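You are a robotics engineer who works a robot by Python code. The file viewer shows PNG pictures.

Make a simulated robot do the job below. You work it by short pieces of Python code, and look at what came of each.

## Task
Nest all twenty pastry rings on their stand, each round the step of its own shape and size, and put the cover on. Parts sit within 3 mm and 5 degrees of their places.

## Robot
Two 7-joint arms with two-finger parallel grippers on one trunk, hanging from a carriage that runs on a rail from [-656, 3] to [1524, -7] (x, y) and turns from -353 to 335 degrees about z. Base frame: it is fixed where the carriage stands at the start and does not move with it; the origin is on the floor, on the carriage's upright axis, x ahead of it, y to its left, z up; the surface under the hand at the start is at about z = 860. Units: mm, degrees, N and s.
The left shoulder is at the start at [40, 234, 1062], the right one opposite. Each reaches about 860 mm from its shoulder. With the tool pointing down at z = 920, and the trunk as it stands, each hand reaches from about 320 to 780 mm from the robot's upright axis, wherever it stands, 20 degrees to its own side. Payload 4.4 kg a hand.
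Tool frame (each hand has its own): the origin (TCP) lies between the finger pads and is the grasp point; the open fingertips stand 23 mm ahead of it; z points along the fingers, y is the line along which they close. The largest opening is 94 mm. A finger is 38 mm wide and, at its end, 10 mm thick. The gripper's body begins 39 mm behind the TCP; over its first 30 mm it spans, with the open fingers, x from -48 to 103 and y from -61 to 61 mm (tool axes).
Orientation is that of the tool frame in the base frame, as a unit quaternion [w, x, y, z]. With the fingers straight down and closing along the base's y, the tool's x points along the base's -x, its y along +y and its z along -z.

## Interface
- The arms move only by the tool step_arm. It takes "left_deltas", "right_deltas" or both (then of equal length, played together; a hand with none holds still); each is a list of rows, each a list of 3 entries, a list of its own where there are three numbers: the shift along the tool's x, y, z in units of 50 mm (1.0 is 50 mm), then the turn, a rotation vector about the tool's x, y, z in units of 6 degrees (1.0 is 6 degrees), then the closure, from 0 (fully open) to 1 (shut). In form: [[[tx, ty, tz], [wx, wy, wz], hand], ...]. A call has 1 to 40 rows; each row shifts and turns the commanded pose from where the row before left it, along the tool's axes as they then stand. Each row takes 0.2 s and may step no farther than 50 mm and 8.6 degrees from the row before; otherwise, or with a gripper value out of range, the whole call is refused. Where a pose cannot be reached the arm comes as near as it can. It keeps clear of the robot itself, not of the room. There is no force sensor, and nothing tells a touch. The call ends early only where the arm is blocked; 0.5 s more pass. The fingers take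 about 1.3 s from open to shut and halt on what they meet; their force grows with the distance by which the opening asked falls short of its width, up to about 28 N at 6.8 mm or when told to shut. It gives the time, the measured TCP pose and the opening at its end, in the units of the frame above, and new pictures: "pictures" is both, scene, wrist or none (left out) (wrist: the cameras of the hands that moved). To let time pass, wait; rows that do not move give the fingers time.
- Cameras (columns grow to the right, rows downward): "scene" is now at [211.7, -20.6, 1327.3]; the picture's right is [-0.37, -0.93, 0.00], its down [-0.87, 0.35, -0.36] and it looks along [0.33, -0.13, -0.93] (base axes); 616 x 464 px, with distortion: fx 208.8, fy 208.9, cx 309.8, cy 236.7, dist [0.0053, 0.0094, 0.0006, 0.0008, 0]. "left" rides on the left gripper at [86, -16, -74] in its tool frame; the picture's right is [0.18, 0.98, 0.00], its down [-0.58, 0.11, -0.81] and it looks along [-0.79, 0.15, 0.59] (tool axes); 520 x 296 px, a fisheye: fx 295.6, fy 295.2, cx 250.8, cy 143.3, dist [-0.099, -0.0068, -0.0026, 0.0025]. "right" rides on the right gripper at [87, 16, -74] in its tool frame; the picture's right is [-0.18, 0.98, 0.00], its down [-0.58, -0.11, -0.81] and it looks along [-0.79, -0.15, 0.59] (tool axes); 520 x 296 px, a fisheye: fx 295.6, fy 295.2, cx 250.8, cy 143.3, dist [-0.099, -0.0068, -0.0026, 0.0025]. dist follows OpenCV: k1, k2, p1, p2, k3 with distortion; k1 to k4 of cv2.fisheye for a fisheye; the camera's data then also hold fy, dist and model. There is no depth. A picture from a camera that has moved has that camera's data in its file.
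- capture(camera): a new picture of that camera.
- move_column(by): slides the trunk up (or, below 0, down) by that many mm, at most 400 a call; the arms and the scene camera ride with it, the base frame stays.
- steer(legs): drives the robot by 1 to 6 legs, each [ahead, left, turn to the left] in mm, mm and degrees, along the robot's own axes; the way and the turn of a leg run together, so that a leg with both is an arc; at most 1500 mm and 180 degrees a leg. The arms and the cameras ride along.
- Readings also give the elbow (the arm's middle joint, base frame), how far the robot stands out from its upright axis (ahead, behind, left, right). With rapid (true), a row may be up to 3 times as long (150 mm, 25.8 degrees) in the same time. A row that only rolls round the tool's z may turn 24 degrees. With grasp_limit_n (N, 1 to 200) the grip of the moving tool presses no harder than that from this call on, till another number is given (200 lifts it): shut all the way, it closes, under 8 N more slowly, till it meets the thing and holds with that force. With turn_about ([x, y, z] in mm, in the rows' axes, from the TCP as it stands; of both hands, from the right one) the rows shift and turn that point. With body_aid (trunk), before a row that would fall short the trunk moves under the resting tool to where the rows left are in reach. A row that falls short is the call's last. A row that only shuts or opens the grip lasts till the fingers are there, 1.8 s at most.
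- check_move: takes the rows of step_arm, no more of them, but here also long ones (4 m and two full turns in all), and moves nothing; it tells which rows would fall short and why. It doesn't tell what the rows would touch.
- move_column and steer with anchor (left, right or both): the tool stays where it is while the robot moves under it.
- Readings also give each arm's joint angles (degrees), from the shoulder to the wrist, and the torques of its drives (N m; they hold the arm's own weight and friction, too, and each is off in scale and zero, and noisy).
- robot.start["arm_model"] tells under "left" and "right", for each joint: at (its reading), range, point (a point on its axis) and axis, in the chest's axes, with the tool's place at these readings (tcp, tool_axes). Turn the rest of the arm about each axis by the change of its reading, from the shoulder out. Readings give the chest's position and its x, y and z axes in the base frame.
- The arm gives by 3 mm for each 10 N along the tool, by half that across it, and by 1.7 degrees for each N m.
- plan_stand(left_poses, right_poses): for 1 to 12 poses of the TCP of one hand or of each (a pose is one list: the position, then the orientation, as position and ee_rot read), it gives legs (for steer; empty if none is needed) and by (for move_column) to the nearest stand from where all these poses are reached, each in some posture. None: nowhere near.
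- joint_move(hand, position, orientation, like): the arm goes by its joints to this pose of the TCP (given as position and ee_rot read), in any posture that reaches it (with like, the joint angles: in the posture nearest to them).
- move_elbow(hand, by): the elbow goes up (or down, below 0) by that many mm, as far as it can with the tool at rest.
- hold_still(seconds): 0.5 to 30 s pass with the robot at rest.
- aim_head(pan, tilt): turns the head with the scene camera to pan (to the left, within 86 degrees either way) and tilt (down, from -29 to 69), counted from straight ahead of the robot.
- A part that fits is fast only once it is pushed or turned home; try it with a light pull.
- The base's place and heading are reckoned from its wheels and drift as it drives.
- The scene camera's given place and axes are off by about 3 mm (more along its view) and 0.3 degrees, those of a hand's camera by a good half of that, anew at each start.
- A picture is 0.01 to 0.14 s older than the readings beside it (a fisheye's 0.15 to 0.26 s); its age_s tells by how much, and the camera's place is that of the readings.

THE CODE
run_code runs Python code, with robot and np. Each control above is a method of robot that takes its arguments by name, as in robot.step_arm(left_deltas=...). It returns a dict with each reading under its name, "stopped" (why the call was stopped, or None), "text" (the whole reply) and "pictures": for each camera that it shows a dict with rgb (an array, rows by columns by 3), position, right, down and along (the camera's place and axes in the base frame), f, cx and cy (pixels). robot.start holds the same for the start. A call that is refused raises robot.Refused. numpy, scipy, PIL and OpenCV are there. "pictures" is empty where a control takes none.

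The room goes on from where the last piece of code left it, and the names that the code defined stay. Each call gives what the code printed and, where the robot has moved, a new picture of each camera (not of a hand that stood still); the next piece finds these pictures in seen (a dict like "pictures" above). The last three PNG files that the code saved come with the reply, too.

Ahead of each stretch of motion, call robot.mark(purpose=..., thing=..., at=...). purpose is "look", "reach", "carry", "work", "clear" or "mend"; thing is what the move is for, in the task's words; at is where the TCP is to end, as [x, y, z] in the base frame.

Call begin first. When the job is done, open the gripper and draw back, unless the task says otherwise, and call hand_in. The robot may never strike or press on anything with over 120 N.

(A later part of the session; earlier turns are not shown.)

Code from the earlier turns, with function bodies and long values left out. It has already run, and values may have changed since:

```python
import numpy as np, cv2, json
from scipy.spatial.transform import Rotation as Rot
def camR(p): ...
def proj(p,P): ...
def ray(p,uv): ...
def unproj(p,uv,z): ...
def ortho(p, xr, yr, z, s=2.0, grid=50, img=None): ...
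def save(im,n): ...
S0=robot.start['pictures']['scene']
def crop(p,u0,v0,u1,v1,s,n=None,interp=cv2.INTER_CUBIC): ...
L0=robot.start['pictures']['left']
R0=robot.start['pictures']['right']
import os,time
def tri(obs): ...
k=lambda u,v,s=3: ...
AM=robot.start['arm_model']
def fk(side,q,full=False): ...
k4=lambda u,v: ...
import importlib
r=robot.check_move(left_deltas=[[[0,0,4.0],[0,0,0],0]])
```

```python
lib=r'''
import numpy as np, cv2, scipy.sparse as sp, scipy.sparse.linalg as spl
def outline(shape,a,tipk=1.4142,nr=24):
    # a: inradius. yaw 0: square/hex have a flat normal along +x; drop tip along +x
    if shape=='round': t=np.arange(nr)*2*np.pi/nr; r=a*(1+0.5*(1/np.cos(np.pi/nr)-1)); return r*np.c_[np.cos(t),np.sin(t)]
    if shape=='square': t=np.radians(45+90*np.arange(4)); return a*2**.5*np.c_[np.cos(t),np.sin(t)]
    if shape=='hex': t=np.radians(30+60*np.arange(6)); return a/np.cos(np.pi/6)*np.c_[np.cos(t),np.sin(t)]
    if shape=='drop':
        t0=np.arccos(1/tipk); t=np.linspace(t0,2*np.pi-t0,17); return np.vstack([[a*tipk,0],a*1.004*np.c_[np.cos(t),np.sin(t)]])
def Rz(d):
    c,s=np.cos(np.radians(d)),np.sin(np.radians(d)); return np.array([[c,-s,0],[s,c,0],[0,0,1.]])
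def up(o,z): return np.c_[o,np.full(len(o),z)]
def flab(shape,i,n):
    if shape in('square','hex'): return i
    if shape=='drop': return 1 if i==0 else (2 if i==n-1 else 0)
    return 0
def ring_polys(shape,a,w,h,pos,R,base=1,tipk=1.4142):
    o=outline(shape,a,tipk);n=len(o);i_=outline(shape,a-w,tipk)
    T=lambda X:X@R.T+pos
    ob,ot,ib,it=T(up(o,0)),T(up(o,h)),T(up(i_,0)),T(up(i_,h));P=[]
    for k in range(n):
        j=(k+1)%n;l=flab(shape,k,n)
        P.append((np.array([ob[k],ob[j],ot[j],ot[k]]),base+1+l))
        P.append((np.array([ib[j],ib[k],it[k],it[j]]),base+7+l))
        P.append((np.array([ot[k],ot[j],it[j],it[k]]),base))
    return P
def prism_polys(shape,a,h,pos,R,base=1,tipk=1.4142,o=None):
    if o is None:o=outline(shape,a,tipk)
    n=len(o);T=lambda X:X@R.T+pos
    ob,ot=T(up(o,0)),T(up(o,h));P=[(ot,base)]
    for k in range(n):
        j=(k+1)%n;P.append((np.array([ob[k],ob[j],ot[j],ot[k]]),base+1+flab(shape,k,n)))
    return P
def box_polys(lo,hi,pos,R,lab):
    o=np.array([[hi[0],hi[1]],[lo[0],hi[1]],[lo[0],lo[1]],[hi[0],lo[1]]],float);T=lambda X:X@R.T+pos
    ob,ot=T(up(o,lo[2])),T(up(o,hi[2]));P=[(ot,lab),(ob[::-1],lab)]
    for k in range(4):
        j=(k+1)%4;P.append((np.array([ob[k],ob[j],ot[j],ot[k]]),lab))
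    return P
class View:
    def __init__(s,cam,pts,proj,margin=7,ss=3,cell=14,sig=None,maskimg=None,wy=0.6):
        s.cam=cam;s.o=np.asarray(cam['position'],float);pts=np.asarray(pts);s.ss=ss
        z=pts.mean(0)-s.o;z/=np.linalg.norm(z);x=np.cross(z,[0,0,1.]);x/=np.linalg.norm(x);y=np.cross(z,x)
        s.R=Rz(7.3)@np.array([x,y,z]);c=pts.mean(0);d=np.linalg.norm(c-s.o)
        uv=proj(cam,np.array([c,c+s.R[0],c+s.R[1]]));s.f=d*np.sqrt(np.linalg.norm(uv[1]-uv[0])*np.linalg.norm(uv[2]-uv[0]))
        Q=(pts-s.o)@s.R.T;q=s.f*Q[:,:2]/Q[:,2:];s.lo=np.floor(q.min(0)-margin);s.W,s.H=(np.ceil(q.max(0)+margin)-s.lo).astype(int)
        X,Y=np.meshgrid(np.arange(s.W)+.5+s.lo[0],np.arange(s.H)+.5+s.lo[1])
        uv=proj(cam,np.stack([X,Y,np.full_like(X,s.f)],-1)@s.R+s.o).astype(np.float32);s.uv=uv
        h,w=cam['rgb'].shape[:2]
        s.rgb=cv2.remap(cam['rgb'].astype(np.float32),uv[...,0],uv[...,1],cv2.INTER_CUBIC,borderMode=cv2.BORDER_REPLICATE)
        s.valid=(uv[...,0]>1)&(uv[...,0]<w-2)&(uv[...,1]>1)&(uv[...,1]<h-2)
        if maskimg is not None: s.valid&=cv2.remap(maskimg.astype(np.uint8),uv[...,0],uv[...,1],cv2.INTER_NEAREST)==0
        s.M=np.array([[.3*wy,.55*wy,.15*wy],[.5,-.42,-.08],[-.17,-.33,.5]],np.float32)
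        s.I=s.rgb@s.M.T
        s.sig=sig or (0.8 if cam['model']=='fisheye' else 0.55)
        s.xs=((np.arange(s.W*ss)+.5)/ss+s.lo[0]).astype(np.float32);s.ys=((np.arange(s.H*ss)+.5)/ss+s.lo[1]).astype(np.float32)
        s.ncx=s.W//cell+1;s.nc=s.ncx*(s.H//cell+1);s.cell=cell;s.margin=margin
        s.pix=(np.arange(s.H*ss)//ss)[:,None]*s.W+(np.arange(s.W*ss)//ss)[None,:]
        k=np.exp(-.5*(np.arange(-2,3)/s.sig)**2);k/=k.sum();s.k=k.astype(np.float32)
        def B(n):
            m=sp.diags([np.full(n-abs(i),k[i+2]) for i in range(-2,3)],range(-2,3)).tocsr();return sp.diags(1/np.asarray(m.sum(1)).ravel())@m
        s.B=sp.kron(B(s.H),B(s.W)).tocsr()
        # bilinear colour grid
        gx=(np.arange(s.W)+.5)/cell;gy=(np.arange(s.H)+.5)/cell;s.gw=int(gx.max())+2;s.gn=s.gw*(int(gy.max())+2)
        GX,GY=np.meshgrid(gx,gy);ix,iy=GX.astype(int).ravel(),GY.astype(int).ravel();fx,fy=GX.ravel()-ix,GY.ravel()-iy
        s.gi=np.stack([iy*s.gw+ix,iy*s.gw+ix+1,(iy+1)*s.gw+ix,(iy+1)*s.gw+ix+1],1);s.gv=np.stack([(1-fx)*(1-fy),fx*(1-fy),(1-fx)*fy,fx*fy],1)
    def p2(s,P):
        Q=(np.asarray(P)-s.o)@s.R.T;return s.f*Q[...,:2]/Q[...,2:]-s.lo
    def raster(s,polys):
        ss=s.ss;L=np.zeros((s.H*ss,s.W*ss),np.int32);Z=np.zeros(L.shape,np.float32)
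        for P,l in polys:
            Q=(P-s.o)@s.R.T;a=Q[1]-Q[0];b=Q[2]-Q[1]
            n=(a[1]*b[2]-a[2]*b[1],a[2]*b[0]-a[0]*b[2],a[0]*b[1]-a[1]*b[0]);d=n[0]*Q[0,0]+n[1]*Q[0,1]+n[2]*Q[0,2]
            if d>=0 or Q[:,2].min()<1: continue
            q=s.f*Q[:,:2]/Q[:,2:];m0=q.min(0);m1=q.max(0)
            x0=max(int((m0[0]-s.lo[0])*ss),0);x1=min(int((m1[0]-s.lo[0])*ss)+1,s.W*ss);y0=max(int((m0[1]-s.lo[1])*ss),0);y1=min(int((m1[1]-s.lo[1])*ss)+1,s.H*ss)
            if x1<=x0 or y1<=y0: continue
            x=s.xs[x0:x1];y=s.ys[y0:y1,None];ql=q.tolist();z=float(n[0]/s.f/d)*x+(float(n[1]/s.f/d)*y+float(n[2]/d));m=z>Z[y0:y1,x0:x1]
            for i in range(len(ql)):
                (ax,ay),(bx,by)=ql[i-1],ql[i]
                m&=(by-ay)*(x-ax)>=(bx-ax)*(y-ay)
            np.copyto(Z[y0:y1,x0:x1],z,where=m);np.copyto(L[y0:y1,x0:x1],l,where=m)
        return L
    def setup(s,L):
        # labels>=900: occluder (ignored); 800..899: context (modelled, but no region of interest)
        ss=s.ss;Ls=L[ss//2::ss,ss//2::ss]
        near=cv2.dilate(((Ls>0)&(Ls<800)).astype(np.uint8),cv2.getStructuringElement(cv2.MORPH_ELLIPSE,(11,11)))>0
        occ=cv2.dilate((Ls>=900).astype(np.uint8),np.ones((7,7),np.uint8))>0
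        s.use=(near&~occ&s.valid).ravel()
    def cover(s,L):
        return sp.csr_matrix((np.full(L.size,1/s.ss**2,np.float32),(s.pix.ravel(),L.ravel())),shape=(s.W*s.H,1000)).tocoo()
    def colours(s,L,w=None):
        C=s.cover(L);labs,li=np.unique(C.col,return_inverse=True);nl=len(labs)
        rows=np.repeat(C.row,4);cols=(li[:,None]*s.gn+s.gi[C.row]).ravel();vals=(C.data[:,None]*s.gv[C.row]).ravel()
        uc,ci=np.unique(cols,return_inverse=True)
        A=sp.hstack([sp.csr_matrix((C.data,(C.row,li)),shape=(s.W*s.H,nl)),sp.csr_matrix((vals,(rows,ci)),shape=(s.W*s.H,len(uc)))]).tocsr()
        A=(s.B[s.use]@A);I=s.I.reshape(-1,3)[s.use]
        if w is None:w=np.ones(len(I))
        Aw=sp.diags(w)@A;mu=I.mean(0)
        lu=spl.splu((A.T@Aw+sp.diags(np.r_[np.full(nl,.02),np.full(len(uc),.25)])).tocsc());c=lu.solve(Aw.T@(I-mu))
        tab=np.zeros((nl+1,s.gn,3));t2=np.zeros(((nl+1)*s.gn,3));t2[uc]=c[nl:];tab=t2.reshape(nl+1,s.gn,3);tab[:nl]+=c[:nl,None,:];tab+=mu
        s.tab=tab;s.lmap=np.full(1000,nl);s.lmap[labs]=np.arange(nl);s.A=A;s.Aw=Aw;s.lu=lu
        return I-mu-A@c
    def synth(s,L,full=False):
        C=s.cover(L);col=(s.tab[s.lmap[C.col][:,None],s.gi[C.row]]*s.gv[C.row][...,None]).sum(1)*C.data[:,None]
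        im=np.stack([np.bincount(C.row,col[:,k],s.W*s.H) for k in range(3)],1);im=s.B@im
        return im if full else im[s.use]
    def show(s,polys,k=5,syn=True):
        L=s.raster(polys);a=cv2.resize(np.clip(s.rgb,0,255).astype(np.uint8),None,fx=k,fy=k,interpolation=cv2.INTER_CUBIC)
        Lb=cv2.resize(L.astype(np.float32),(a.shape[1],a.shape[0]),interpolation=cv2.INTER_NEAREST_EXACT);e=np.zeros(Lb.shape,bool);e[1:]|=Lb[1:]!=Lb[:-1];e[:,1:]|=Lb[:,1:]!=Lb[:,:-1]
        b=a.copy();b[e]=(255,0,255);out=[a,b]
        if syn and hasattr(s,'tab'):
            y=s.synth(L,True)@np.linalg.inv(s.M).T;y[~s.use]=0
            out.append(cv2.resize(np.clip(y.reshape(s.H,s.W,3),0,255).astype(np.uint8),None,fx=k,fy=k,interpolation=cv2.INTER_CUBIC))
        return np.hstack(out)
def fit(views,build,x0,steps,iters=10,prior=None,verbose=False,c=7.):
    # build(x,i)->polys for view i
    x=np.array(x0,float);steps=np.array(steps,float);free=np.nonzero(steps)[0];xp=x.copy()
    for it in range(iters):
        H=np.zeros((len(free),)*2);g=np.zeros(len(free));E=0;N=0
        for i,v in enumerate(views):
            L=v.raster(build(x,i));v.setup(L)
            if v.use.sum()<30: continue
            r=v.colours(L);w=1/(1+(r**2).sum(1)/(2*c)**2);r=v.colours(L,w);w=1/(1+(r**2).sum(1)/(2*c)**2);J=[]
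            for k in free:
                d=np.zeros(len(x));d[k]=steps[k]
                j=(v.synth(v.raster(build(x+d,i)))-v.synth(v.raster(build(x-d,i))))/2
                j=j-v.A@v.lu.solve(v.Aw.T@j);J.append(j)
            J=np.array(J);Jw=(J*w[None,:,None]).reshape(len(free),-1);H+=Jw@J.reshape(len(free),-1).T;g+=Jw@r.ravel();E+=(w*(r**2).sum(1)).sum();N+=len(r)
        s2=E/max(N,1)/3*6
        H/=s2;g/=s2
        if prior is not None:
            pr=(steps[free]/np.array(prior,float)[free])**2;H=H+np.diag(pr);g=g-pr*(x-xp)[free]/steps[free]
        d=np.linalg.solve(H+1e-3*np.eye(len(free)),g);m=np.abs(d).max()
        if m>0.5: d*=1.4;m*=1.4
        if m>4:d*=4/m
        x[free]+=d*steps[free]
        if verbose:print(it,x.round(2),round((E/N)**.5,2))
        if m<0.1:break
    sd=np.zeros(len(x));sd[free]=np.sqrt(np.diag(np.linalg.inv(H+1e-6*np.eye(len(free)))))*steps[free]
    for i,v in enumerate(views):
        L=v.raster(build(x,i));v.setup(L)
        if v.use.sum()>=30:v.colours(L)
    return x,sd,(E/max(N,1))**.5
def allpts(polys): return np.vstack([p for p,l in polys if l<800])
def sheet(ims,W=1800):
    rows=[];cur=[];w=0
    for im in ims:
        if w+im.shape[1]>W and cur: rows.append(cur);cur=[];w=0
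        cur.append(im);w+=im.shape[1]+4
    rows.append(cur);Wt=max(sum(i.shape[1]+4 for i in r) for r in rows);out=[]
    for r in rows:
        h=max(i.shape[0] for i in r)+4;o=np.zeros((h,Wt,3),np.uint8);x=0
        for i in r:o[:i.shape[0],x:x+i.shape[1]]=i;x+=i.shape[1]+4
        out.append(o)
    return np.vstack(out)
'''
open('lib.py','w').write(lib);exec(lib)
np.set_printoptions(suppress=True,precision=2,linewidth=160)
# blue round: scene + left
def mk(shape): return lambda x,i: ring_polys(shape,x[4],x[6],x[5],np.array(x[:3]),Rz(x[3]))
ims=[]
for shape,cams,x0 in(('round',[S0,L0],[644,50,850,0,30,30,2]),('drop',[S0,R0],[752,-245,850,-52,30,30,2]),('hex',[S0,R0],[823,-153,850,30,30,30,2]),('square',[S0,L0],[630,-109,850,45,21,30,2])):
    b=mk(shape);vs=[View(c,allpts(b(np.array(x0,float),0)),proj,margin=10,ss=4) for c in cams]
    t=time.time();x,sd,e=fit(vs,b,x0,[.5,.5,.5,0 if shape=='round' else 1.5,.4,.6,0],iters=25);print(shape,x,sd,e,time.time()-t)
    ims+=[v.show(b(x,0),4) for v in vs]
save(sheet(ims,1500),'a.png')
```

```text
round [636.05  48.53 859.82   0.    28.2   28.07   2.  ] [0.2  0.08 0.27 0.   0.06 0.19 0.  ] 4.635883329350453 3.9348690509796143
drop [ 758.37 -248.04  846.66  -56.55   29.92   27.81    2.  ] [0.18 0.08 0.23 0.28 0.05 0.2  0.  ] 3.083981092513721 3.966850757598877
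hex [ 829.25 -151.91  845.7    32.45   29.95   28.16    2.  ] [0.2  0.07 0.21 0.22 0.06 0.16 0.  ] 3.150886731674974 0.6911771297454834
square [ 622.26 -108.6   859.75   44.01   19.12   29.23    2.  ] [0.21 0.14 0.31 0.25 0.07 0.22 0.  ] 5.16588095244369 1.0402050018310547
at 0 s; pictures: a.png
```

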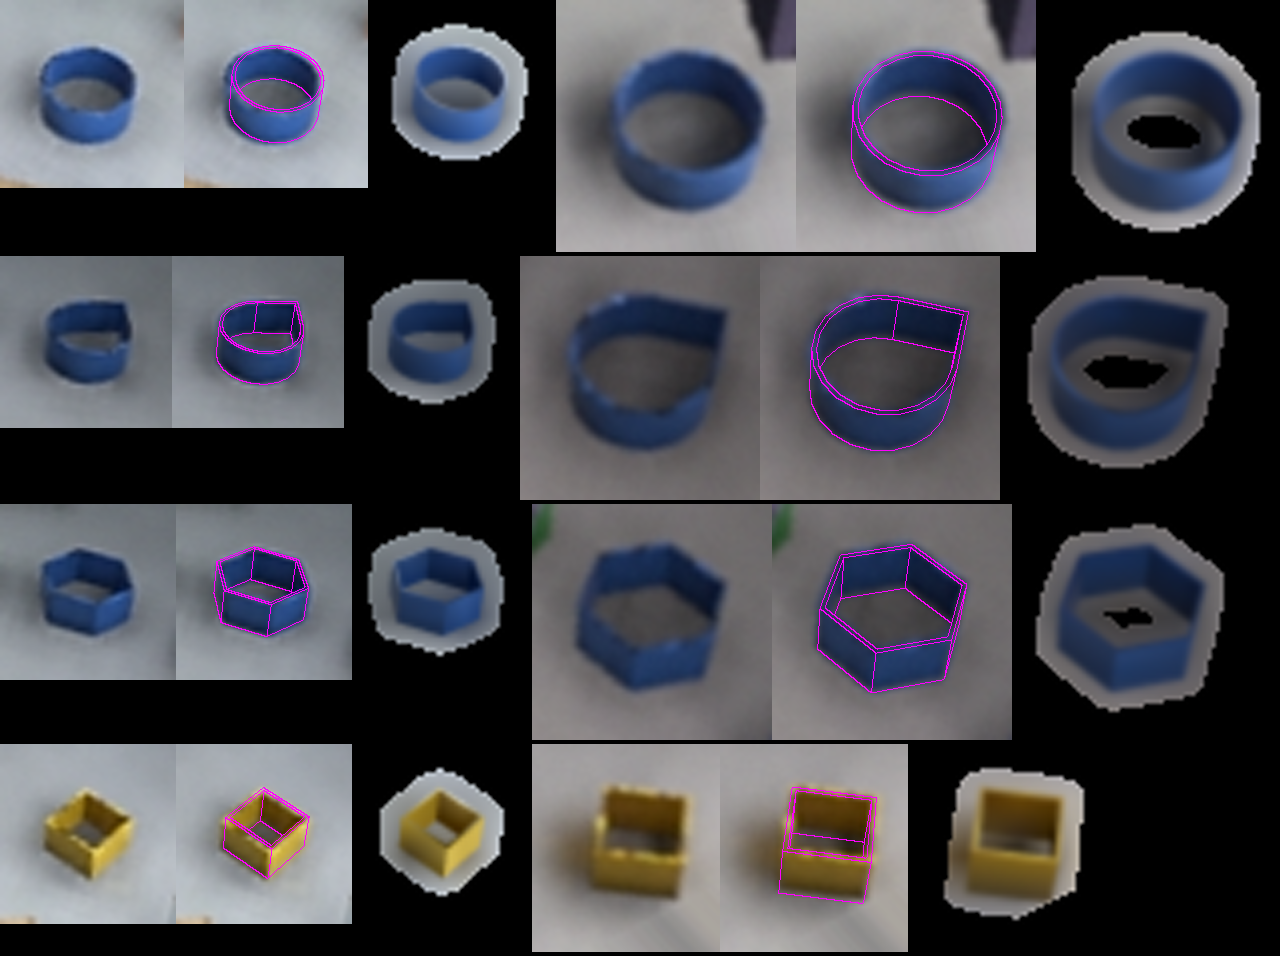

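```python
COL=['red','orange','yellow','green','blue']
SZ=np.array([10.,14.8,19.6,24.4,29.2]);RH=28.;WT=2.;ZT=857.
init={('hex',2):(900,115,0),('round',3):(785,80,0),('hex',3):(847,-60,0),('hex',4):(810,-150,32),('drop',4):(742,-241,-56),('square',1):(731,-12,-4),('round',4):(636,49,0),('square',2):(622,-108,44),('drop',2):(607,-256,-25),('round',1):(607,158,0),('square',0):(305,0,15),('drop',3):(282,-105,105),('round',2):(246,-206,0),('square',4):(205,-292,32),('round',0):(146,-156,0),('hex',1):(113,-103,15)}
RP={};ims=[]
for (shape,k_),(x_,y_,a_) in init.items():
    b=mk(shape);x0=np.array([x_,y_,ZT,a_,SZ[k_],RH,WT]);v=View(S0,allpts(b(x0,0)),proj,margin=9,ss=5)
    x,sd,e=fit([v],b,x0,[.6,.6,0,0 if shape=='round' else 3,.4,0,0],iters=20);RP[shape,k_]=x[:4].copy();print(shape,COL[k_],x[:5],round(e,1))
    ims.append(v.show(b(x,0),6,False))
save(sheet(ims,1800),'a.png')
def q2R(q): return Rot.from_quat([q[1],q[2],q[3],q[0]]).as_matrix()
def R2q(R):
    q=Rot.from_matrix(R).as_quat(); return [q[3],q[0],q[1],q[2]]
RD=np.diag([-1.,1,-1])
def Rtool(yaw): return Rz(yaw)@RD
ST=robot.start
def pose(side,st=None):
    st=st or ST; return np.array(st[side+'_position'],float),q2R(st[side+'_ee_rot'])
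def longrow(P0,R0_,P1,R1,g=0):
    return [list(R0_.T@(np.array(P1)-P0)/50),list(np.degrees(Rot.from_matrix(R0_.T@R1).as_rotvec())/6),g]
for side,tg in(('left',[(160,97),(200,97),(240,97),(280,97),(200,28),(240,28),(280,28),(320,-157),(420,-208),(380,-295),(690,85),(720,85),(690,-12)]),('right',[(200,-220),(260,-220),(280,-103),(240,-103),(690,-12),(690,85)])):
    P0,R0_=pose(side)
    for t in tg:
        r=robot.check_move(**{side+'_deltas':[longrow(P0,R0_,[t[0],t[1],890],Rtool(0))]});print(side,t,r['text'][:260])
```

```text
hex yellow [895.75 115.48 857.     8.84  19.57] 5.3
round green [787.05  82.56 857.     0.    23.46] 4.5
hex green [848.03 -60.66 857.    11.2   23.52] 3.8
hex blue [ 812.77 -149.88  857.     33.72   28.48] 4.2
drop blue [ 746.13 -243.31  857.    -57.13   29.16] 4.2
square orange [734.38 -14.88 857.   -13.18  15.44] 4.3
round blue [637.29  50.71 857.     0.    29.26] 5.6
square yellow [ 623.12 -107.95  857.     44.48   19.89] 5.5
drop yellow [ 603.79 -257.35  857.    -16.02   20.01] 6.9
round orange [608.48 159.22 857.     0.    15.31] 6.2
square red [304.74  -0.09 857.    18.32  10.22] 6.6
drop green [ 280.37 -104.31  857.    100.89   25.81] 6.0
round yellow [ 246.41 -205.38  857.      0.     20.24] 6.2
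square blue [ 206.77 -291.7   857.     34.04   29.29] 4.4
round red [ 145.98 -156.18  857.      0.     10.06] 5.5
hex orange [ 112.25 -103.25  857.     12.42   15.91] 5.7
left (160, 97) left hand would fall short: row 1 (row 1: joint 4 at its end (1 is at the shoulder); short by 157.0 mm and 0.0 degrees; the last pose is in reach with the trunk moved by 250.0 mm; with body_aid the robot looks for a place from which the rows are in reach)
left (200, 97) left hand would fall short: row 1 (row 1: joint 4 at its end (1 is at the shoulder); short by 115.0 mm and 0.0 degrees; the last pose is in reach with the trunk moved by 200.0 mm; with body_aid the robot looks for a place from which the rows are in reach)
left (240, 97) left hand would fall short: row 1 (row 1: joint 4 at its end (1 is at the shoulder); short by 70.0 mm and 0.0 degrees; the last pose is in reach with the trunk moved by -150.0 mm; with body_aid the robot looks for a place from which the rows are in reach)
left (280, 97) left hand would fall short: row 1 (row 1: joint 4 at its end (1 is at the shoulder); short by 5.0 mm and 0.0 degrees; the last pose is in reach with the trunk moved by -50.0 mm; with body_aid the robot looks for a place from which the rows are in reach)
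left (200, 28) left hand would fall short: row 1 (row 1: joint 4 at its end (1 is at the shoulder); short by 59.0 mm and 0.0 degrees; the last pose is in reach with the trunk moved by 100.0 mm; with body_aid the robot looks for a place from which the rows are in reach)
left (240, 28) every row is in reach
left (280, 28) every row is in reach
left (320, -157) every row is in reach
left (420, -208) every row is in reach
left (380, -295) left hand would fall short: row 1 (row 1: joint 2 at its end (1 is at the shoulder); short by 31.0 mm and 0.0 degrees; no clear posture reaches the last pose from here; it does with the tool turned by [-15.0, 0.0, 0.0] degrees about the base axes; with body_ai
left (690, 85) every row is in reach
left (720, 85) every row is in reach
left (690, -12) every row is in reach
right (200, -220) right hand would fall short: row 1 (row 1: joint 4 at its end (1 is at the shoulder); short by 140.0 mm and 0.0 degrees; the last pose is in reach with the trunk moved by 250.0 mm; with body_aid the robot looks for a place from which the rows are in reach)
right (260, -220) right hand would fall short: row 1 (row 1: joint 4 at its end (1 is at the shoulder); short by 78.0 mm and 0.0 degrees; the last pose is in reach with the trunk moved by 200.0 mm; with body_aid the robot looks for a place from which the rows are in reach)
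right (280, -103) right hand would fall short: row 1 (row 1: joint 4 at its end (1 is at the shoulder); short by 11.0 mm and 0.0 degrees; the last pose is in reach with the trunk moved by 50.0 mm; with body_aid the robot looks for a place from which the rows are in reach)
right (240, -103) right hand would fall short: row 1 (row 1: joint 4 at its end (1 is at the shoulder); short by 75.0 mm and 0.0 degrees; the last pose is in reach with the trunk moved by 150.0 mm; with body_aid the robot looks for a place from which the rows are in reach)
right (690, -12) every row is in reach
right (690, 85) right hand would fall short: row 1 (row 1: joint 2 at its end (1 is at the shoulder); short by 39.0 mm and 0.0 degrees; no clear posture reaches the last pose from here; it does with the tool turned by [21.0, -21.0, 0.0] degrees about the base axes; with body_
at 0 s; pictures: scene, a.png
```

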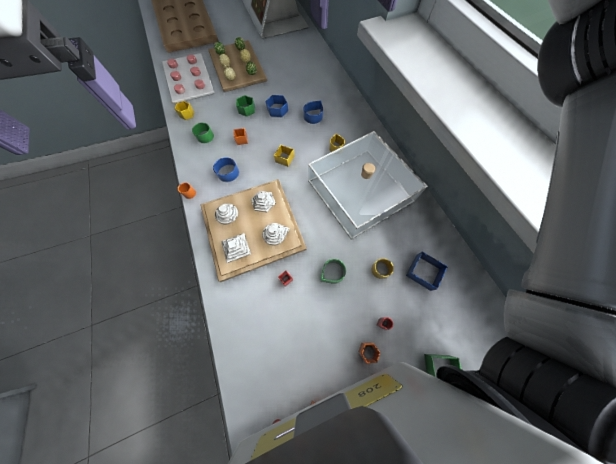

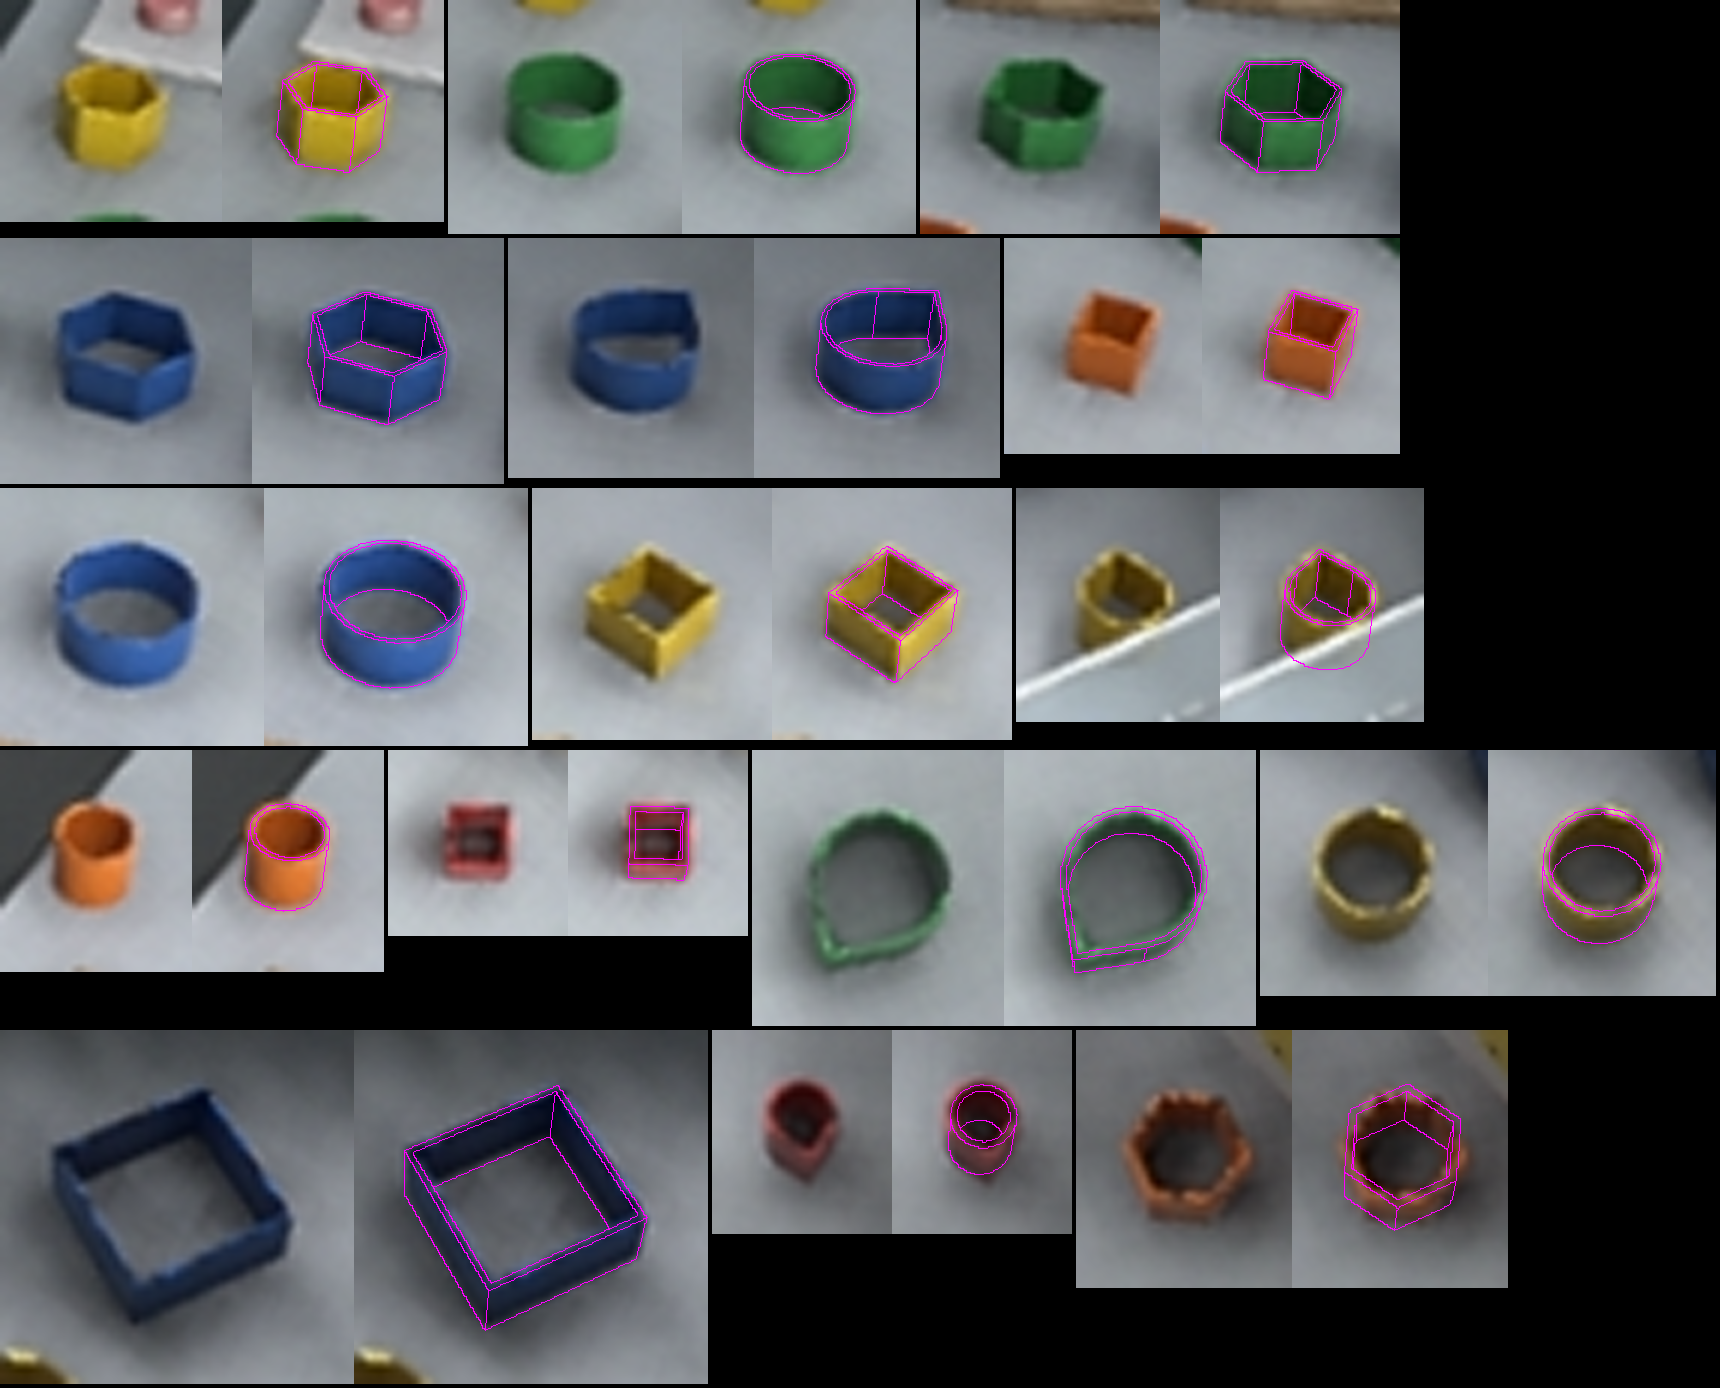

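```python
from scipy.optimize import least_squares
def ik(side,P,R,q0,reg=0.0):
    lo,hi=np.array(AM[side]['range']).T; q0=np.clip(q0,lo+.5,hi-.5)
    def f(q):
        p,r=fk(side,q);return np.r_[p-P,np.degrees(cv2.Rodrigues(r@R.T)[0].ravel())*3,reg*(q-q0)]
    s=least_squares(f,q0,bounds=(lo,hi),max_nfev=60);return s.x,np.linalg.norm(s.fun[:6])
t=time.time()
for h in(0,120,220):
  for side,ys in(('left',(85,-12,-105,-208)),('right',(85,-12,-156,-250))):
    P0,R0_=pose(side);out=[]
    for y in ys:
        ok=[]
        for x in (160,200,240,280,320,400,480,560,600,640,680,720):
            r=robot.check_move(**{side+'_deltas':[longrow(P0,R0_,[480,y,950-h],Rtool(0)),longrow(np.array([480,y,950-h]),Rtool(0),[x,y,895-h],Rtool(0))]})
            if 'every row' in r['text']: ok.append(x)
        out.append((y,ok[:1]+ok[-1:]))
    print(h,side,out,round(time.time()-t))
```

```text
0 left [(85, [280, 720]), (-12, [240, 680]), (-105, [240, 640]), (-208, [200, 560])] 15
0 right [(85, []), (-12, [240, 680]), (-156, [320, 720]), (-250, [320, 720])] 31
120 left [(85, [240, 680]), (-12, [160, 680]), (-105, [160, 640]), (-208, [160, 480])] 45
120 right [(85, [160, 640]), (-12, [160, 680]), (-156, [280, 720]), (-250, [320, 720])] 57
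220 left [(85, [160, 680]), (-12, [160, 640]), (-105, [160, 600]), (-208, [160, 480])] 72
220 right [(85, [160, 600]), (-12, [160, 640]), (-156, [200, 680]), (-250, [240, 680])] 86
at 0 s; pictures: scene
```

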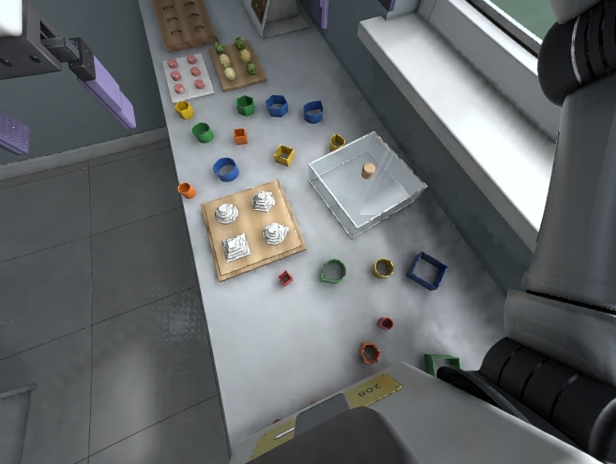

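```python
LOG=[];PICS=[]
def upd(r,tag=''):
    global ST
    ST=r;LOG.append((tag,{k:v for k,v in r.items() if k not in('pictures','text')}))
    if r.get('stopped'):print('STOPPED',r['stopped'])
    return r
def brief(r=None,sides=('left','right')):
    r=r or ST
    print('t',r['time'],'base',r['robot x, y, heading'],'chest',r['chest position'],'out',r['stands out'])
    for s in sides:
        R=q2R(r[s+'_ee_rot']);print(s,r[s+'_position'],'yaw %.1f'%np.degrees(np.arctan2(-R[1,0],-R[0,0])),'tilt',np.degrees(R[:2,2]).round(2),'w',r[s+'_gripper_width'],'elbow',r[s+'_elbow'],'q',r[s+'_joint angles'])
robot.mark(purpose='reach',thing='the red rings at the near end of the counter',at=[311,143,1175])
r=upd(robot.steer(legs=[[-180,0,0]]),'steer');brief()
S1=r['pictures']['scene'];print({k:v for k,v in S1.items() if k!='rgb'})
save(ortho(S1,(-150,700),(-550,250),855,1.7),'o.png')
```

```text
t 2.1 base [-185.5, 3.9, -0.1] chest [-185.0, 1.0, 1062.6] out [623.0, 94.0, 477.0, 490.0]
left [306.7, 144.2, 1175.2] yaw 0.1 tilt [0. 0.] w 94.2 elbow [168.4, 401.7, 1187.7] q [110.5, 30.7, -73.9, 91.2, 110.0, -115.2, 67.5]
right [382.6, -230.3, 1184.8] yaw -0.0 tilt [0. 0.] w 93.9 elbow [153.3, -416.1, 1198.9] q [114.2, 33.4, -82.6, 73.4, 104.7, -115.2, 44.6]
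{'position': array([  27.4,  -19.6, 1327.4]), 'right': array([-0.37, -0.93, -0.  ]), 'down': array([-0.87,  0.35, -0.36]), 'along': array([ 0.33, -0.13, -0.93]), 'f': 208.8, 'cx': 309.8, 'cy': 236.7, 'fy': 208.9, 'dist': array([0.01, 0.01, 0.  , 0.  , 0.  ]), 'model': 'radial', 'age_s': 0.032}
at 2 s; pictures: scene, right, left, o.png
```

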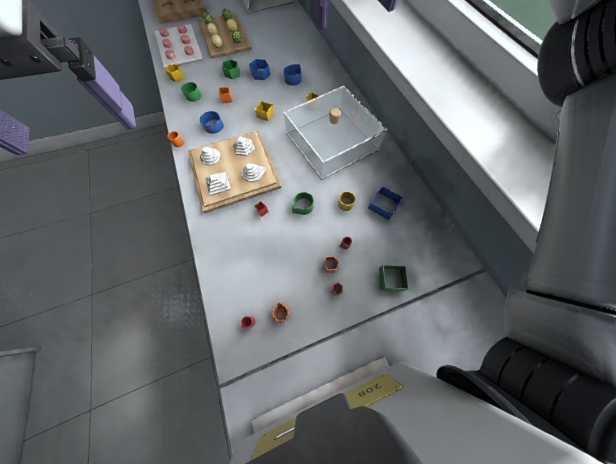

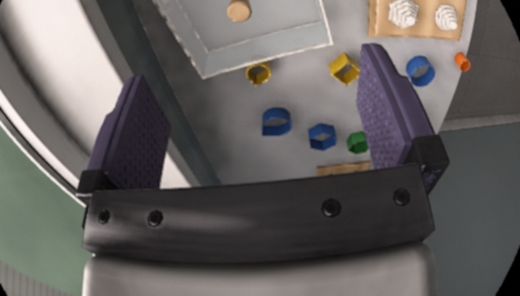

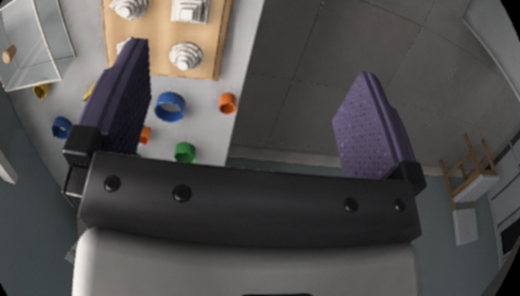

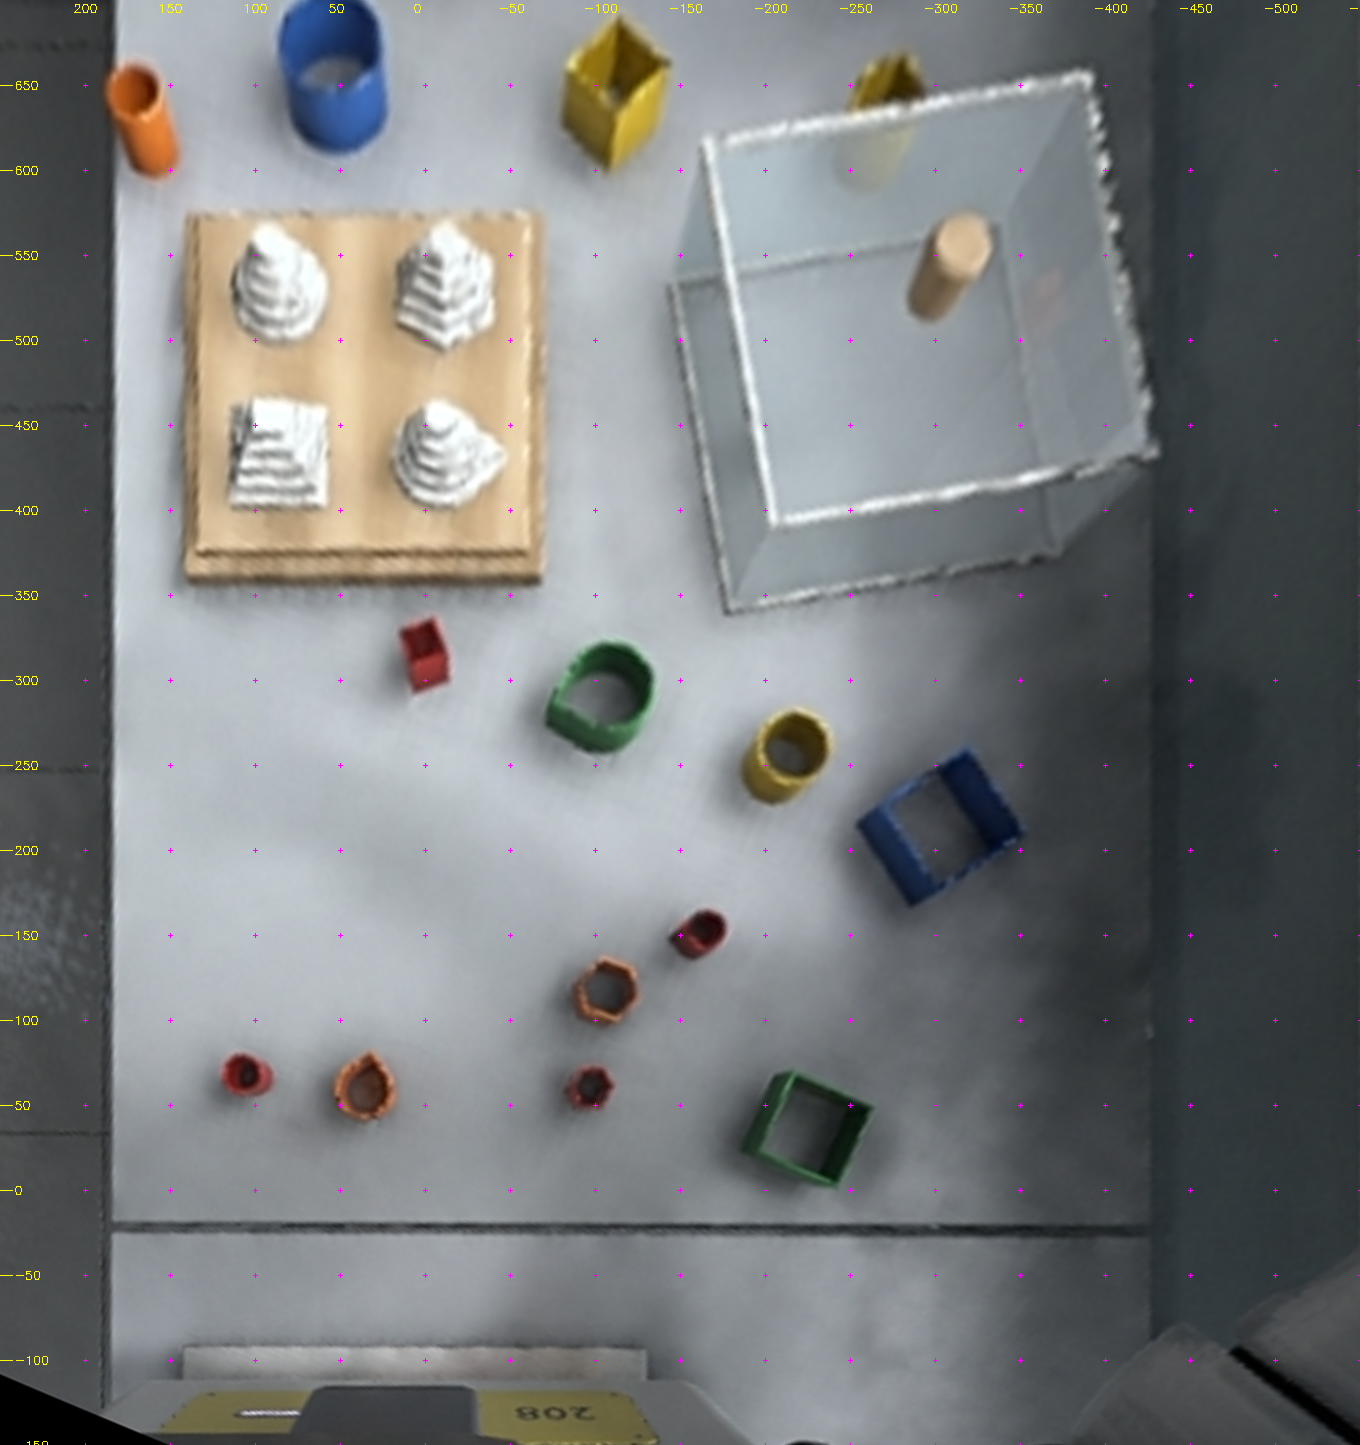

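```python
L1=seen['left'];R1=seen['right']
SZ=np.array([10.,15,20,25,30])
ims=[]
for key in(('square',4),('round',2),('drop',3),('round',4),('square',2),('square',0)):
    shape,k_=key;b=mk(shape);x0=np.r_[RP[key][:2],857,RP[key][3],SZ[k_],28,2];vs=[View(c,allpts(b(x0,0)),proj,margin=9,ss=5) for c in(S0,S1)]
    x,sd,e=fit(vs,b,x0,[.6,.6,.8,0 if shape=='round' else 3,.4,.8,0],iters=25);print(key,x,sd,round(e,1))
def fit_ring(key,cams,x0,yaws=(0,),z=None,show=None):
    shape,k_=key;b=mk(shape);best=None
    for dy in yaws:
        xx=np.r_[x0[0],x0[1],ZT if z is None else z,x0[3]+dy,SZ[k_],RH,WT];vs=[View(c,allpts(b(xx,0)),proj,margin=9,ss=5) for c in cams]
        x,sd,e=fit(vs,b,xx,[.6,.6,0,0 if shape=='round' else 3,0,0,0],iters=20)
        if best is None or e<best[2]:best=(x,sd,e,vs)
    if show is not None:
        for v in best[3]:show.append(v.show(b(best[0],0),6,False))
    return best[0][:4],best[2]
ZT=855.
for key,x0,yaws in((('round',0),(66,102,0,0),(0,)),('drop',1),(60,34,0,0),(0,)) if False else ((('round',0),(66,102,0,0),(0,)),(('drop',1),(60,34,0,-5),(0,)),(('hex',0),(60,-94,0,0),(0,20,40)),(('square',3),(36,-220,0,-18),(0,)),(('hex',1),(113,-103,0,0),(0,20,40)),(('drop',0),(146,-156,0,90),(-20,0,20))):
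    x,e=fit_ring(key,[S1],x0,yaws,show=ims);RP[key]=x;print(key,x,round(e,1))
save(sheet(ims,1800),'a.png')
```

```text
('square', 4) [ 206.72 -291.99  856.33   33.85   29.38   30.58    2.  ] [0.07 0.19 0.33 0.16 0.05 0.19 0.  ] 4.0
('round', 2) [ 246.48 -204.51  855.3     0.     20.1    31.38    2.  ] [0.11 0.15 0.53 0.   0.06 0.46 0.  ] 6.2
('drop', 3) [ 279.42 -104.28  856.41  100.28   24.95   31.65    2.  ] [0.16 0.11 0.53 0.6  0.07 0.43 0.  ] 6.1
('round', 4) [638.65  51.83 854.33   0.    28.33  27.98   2.  ] [0.4  0.11 0.39 0.   0.08 0.21 0.  ] 5.3
('square', 2) [ 623.96 -107.81  855.66   44.68   19.69   28.46    2.  ] [0.47 0.12 0.47 0.27 0.07 0.21 0.  ] 5.1
('square', 0) [305.12   0.2  855.4   19.43  10.48  28.14   2.  ] [0.26 0.11 0.59 0.6  0.09 0.46 0.  ] 6.0
('round', 0) [ 65.99 100.5  855.     0.  ] 5.9
('drop', 1) [ 58.25  34.57 855.   -17.74] 6.4
('hex', 0) [ 59.5  -93.22 855.    -2.51] 5.3
('square', 3) [  35.58 -217.41  855.    -24.57] 4.9
('hex', 1) [ 113.84 -102.19  855.     43.8 ] 6.0
('drop', 0) [ 146.04 -156.87  855.     81.85] 4.8
at 2 s; pictures: a.png
```

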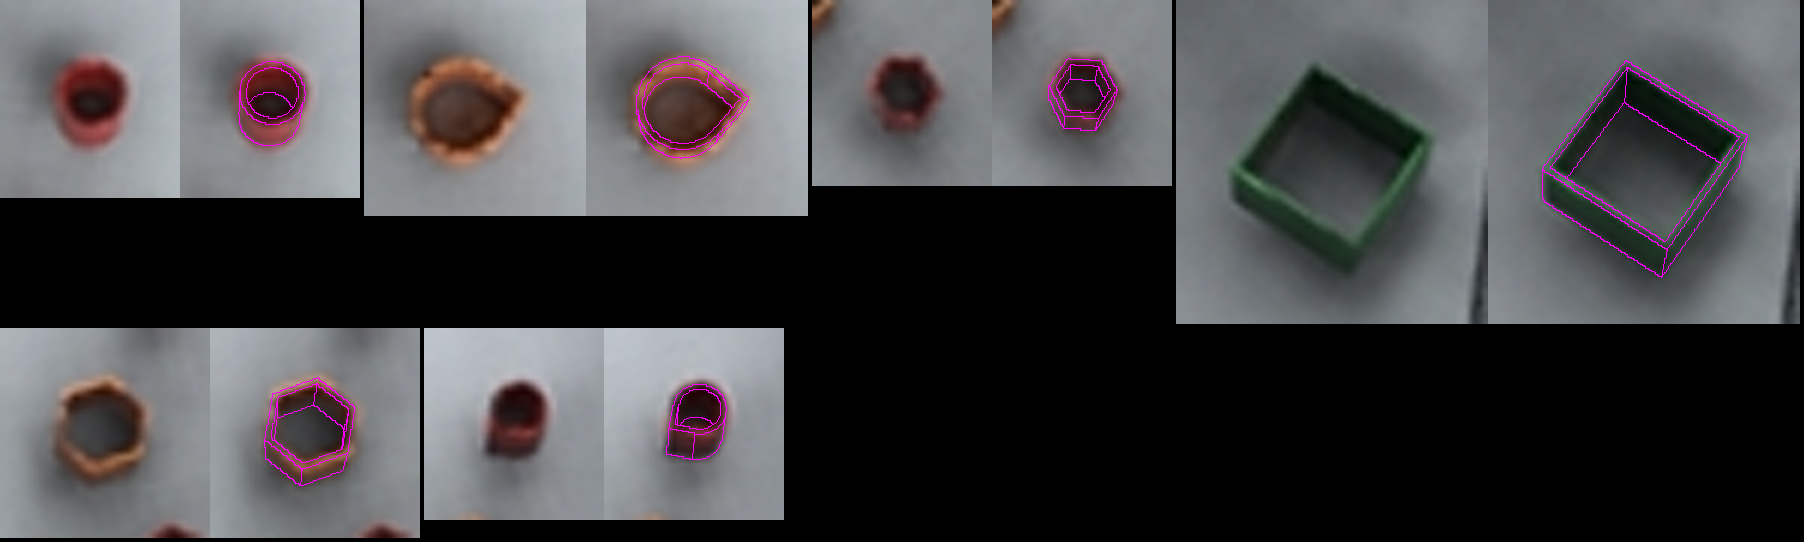

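```python
def tower_polys(shape,pos,yaw,a0,da,sh,base=1,R0=np.eye(3)):
    P=[]
    for j in range(5): # j=0 bottom (blue)
        P+=prism_polys(shape,a0-da*j,sh,np.array(pos)+R0@[0,0,sh*j],R0@Rz(yaw),base+8*j)
    return P
ims=[];TW={}
for shape,x0 in(('square',[411,82,869,0,27,5,6]),('round',[504,82,869,0,27,5,6]),('hex',[504,-12,869,30,27,5,6]),('drop',[411,-11,869,-90,27,5,6])):
    b=lambda x,i,shape=shape:tower_polys(shape,x[:3],x[3],x[4],x[5],x[6])
    x0=np.array(x0,float);vs=[View(c,allpts(b(x0,0)),proj,margin=9,ss=5) for c in(S0,S1)]
    x,sd,e=fit(vs,b,x0,[.6,.6,.8,0 if shape=='round' else 3,.4,0,.2],iters=25,c=15);print(shape,x,sd,round(e,1));TW[shape]=x
    ims+=[v.show(b(x,0),7,False) for v in vs]
save(sheet(ims,1500),'a.png')
crop(L1,90,0,250,100,9,'b.png')
```

```text
square [414.84  83.26 865.06  -0.93  28.11   5.     5.82] [0.26 0.16 0.46 0.34 0.1  0.   0.11] 8.0
round [510.87  81.66 863.31   0.    29.48   5.     6.17] [0.42 0.15 0.58 0.   0.11 0.   0.1 ] 6.7
hex [512.87 -11.25 861.89  29.    30.19   5.     6.33] [0.48 0.14 0.59 0.55 0.12 0.   0.1 ] 7.4
drop [416.3  -10.28 865.88 -93.5   30.2    5.     5.71] [0.29 0.14 0.46 0.88 0.13 0.   0.11] 7.5
at 2 s; pictures: a.png, b.png
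```

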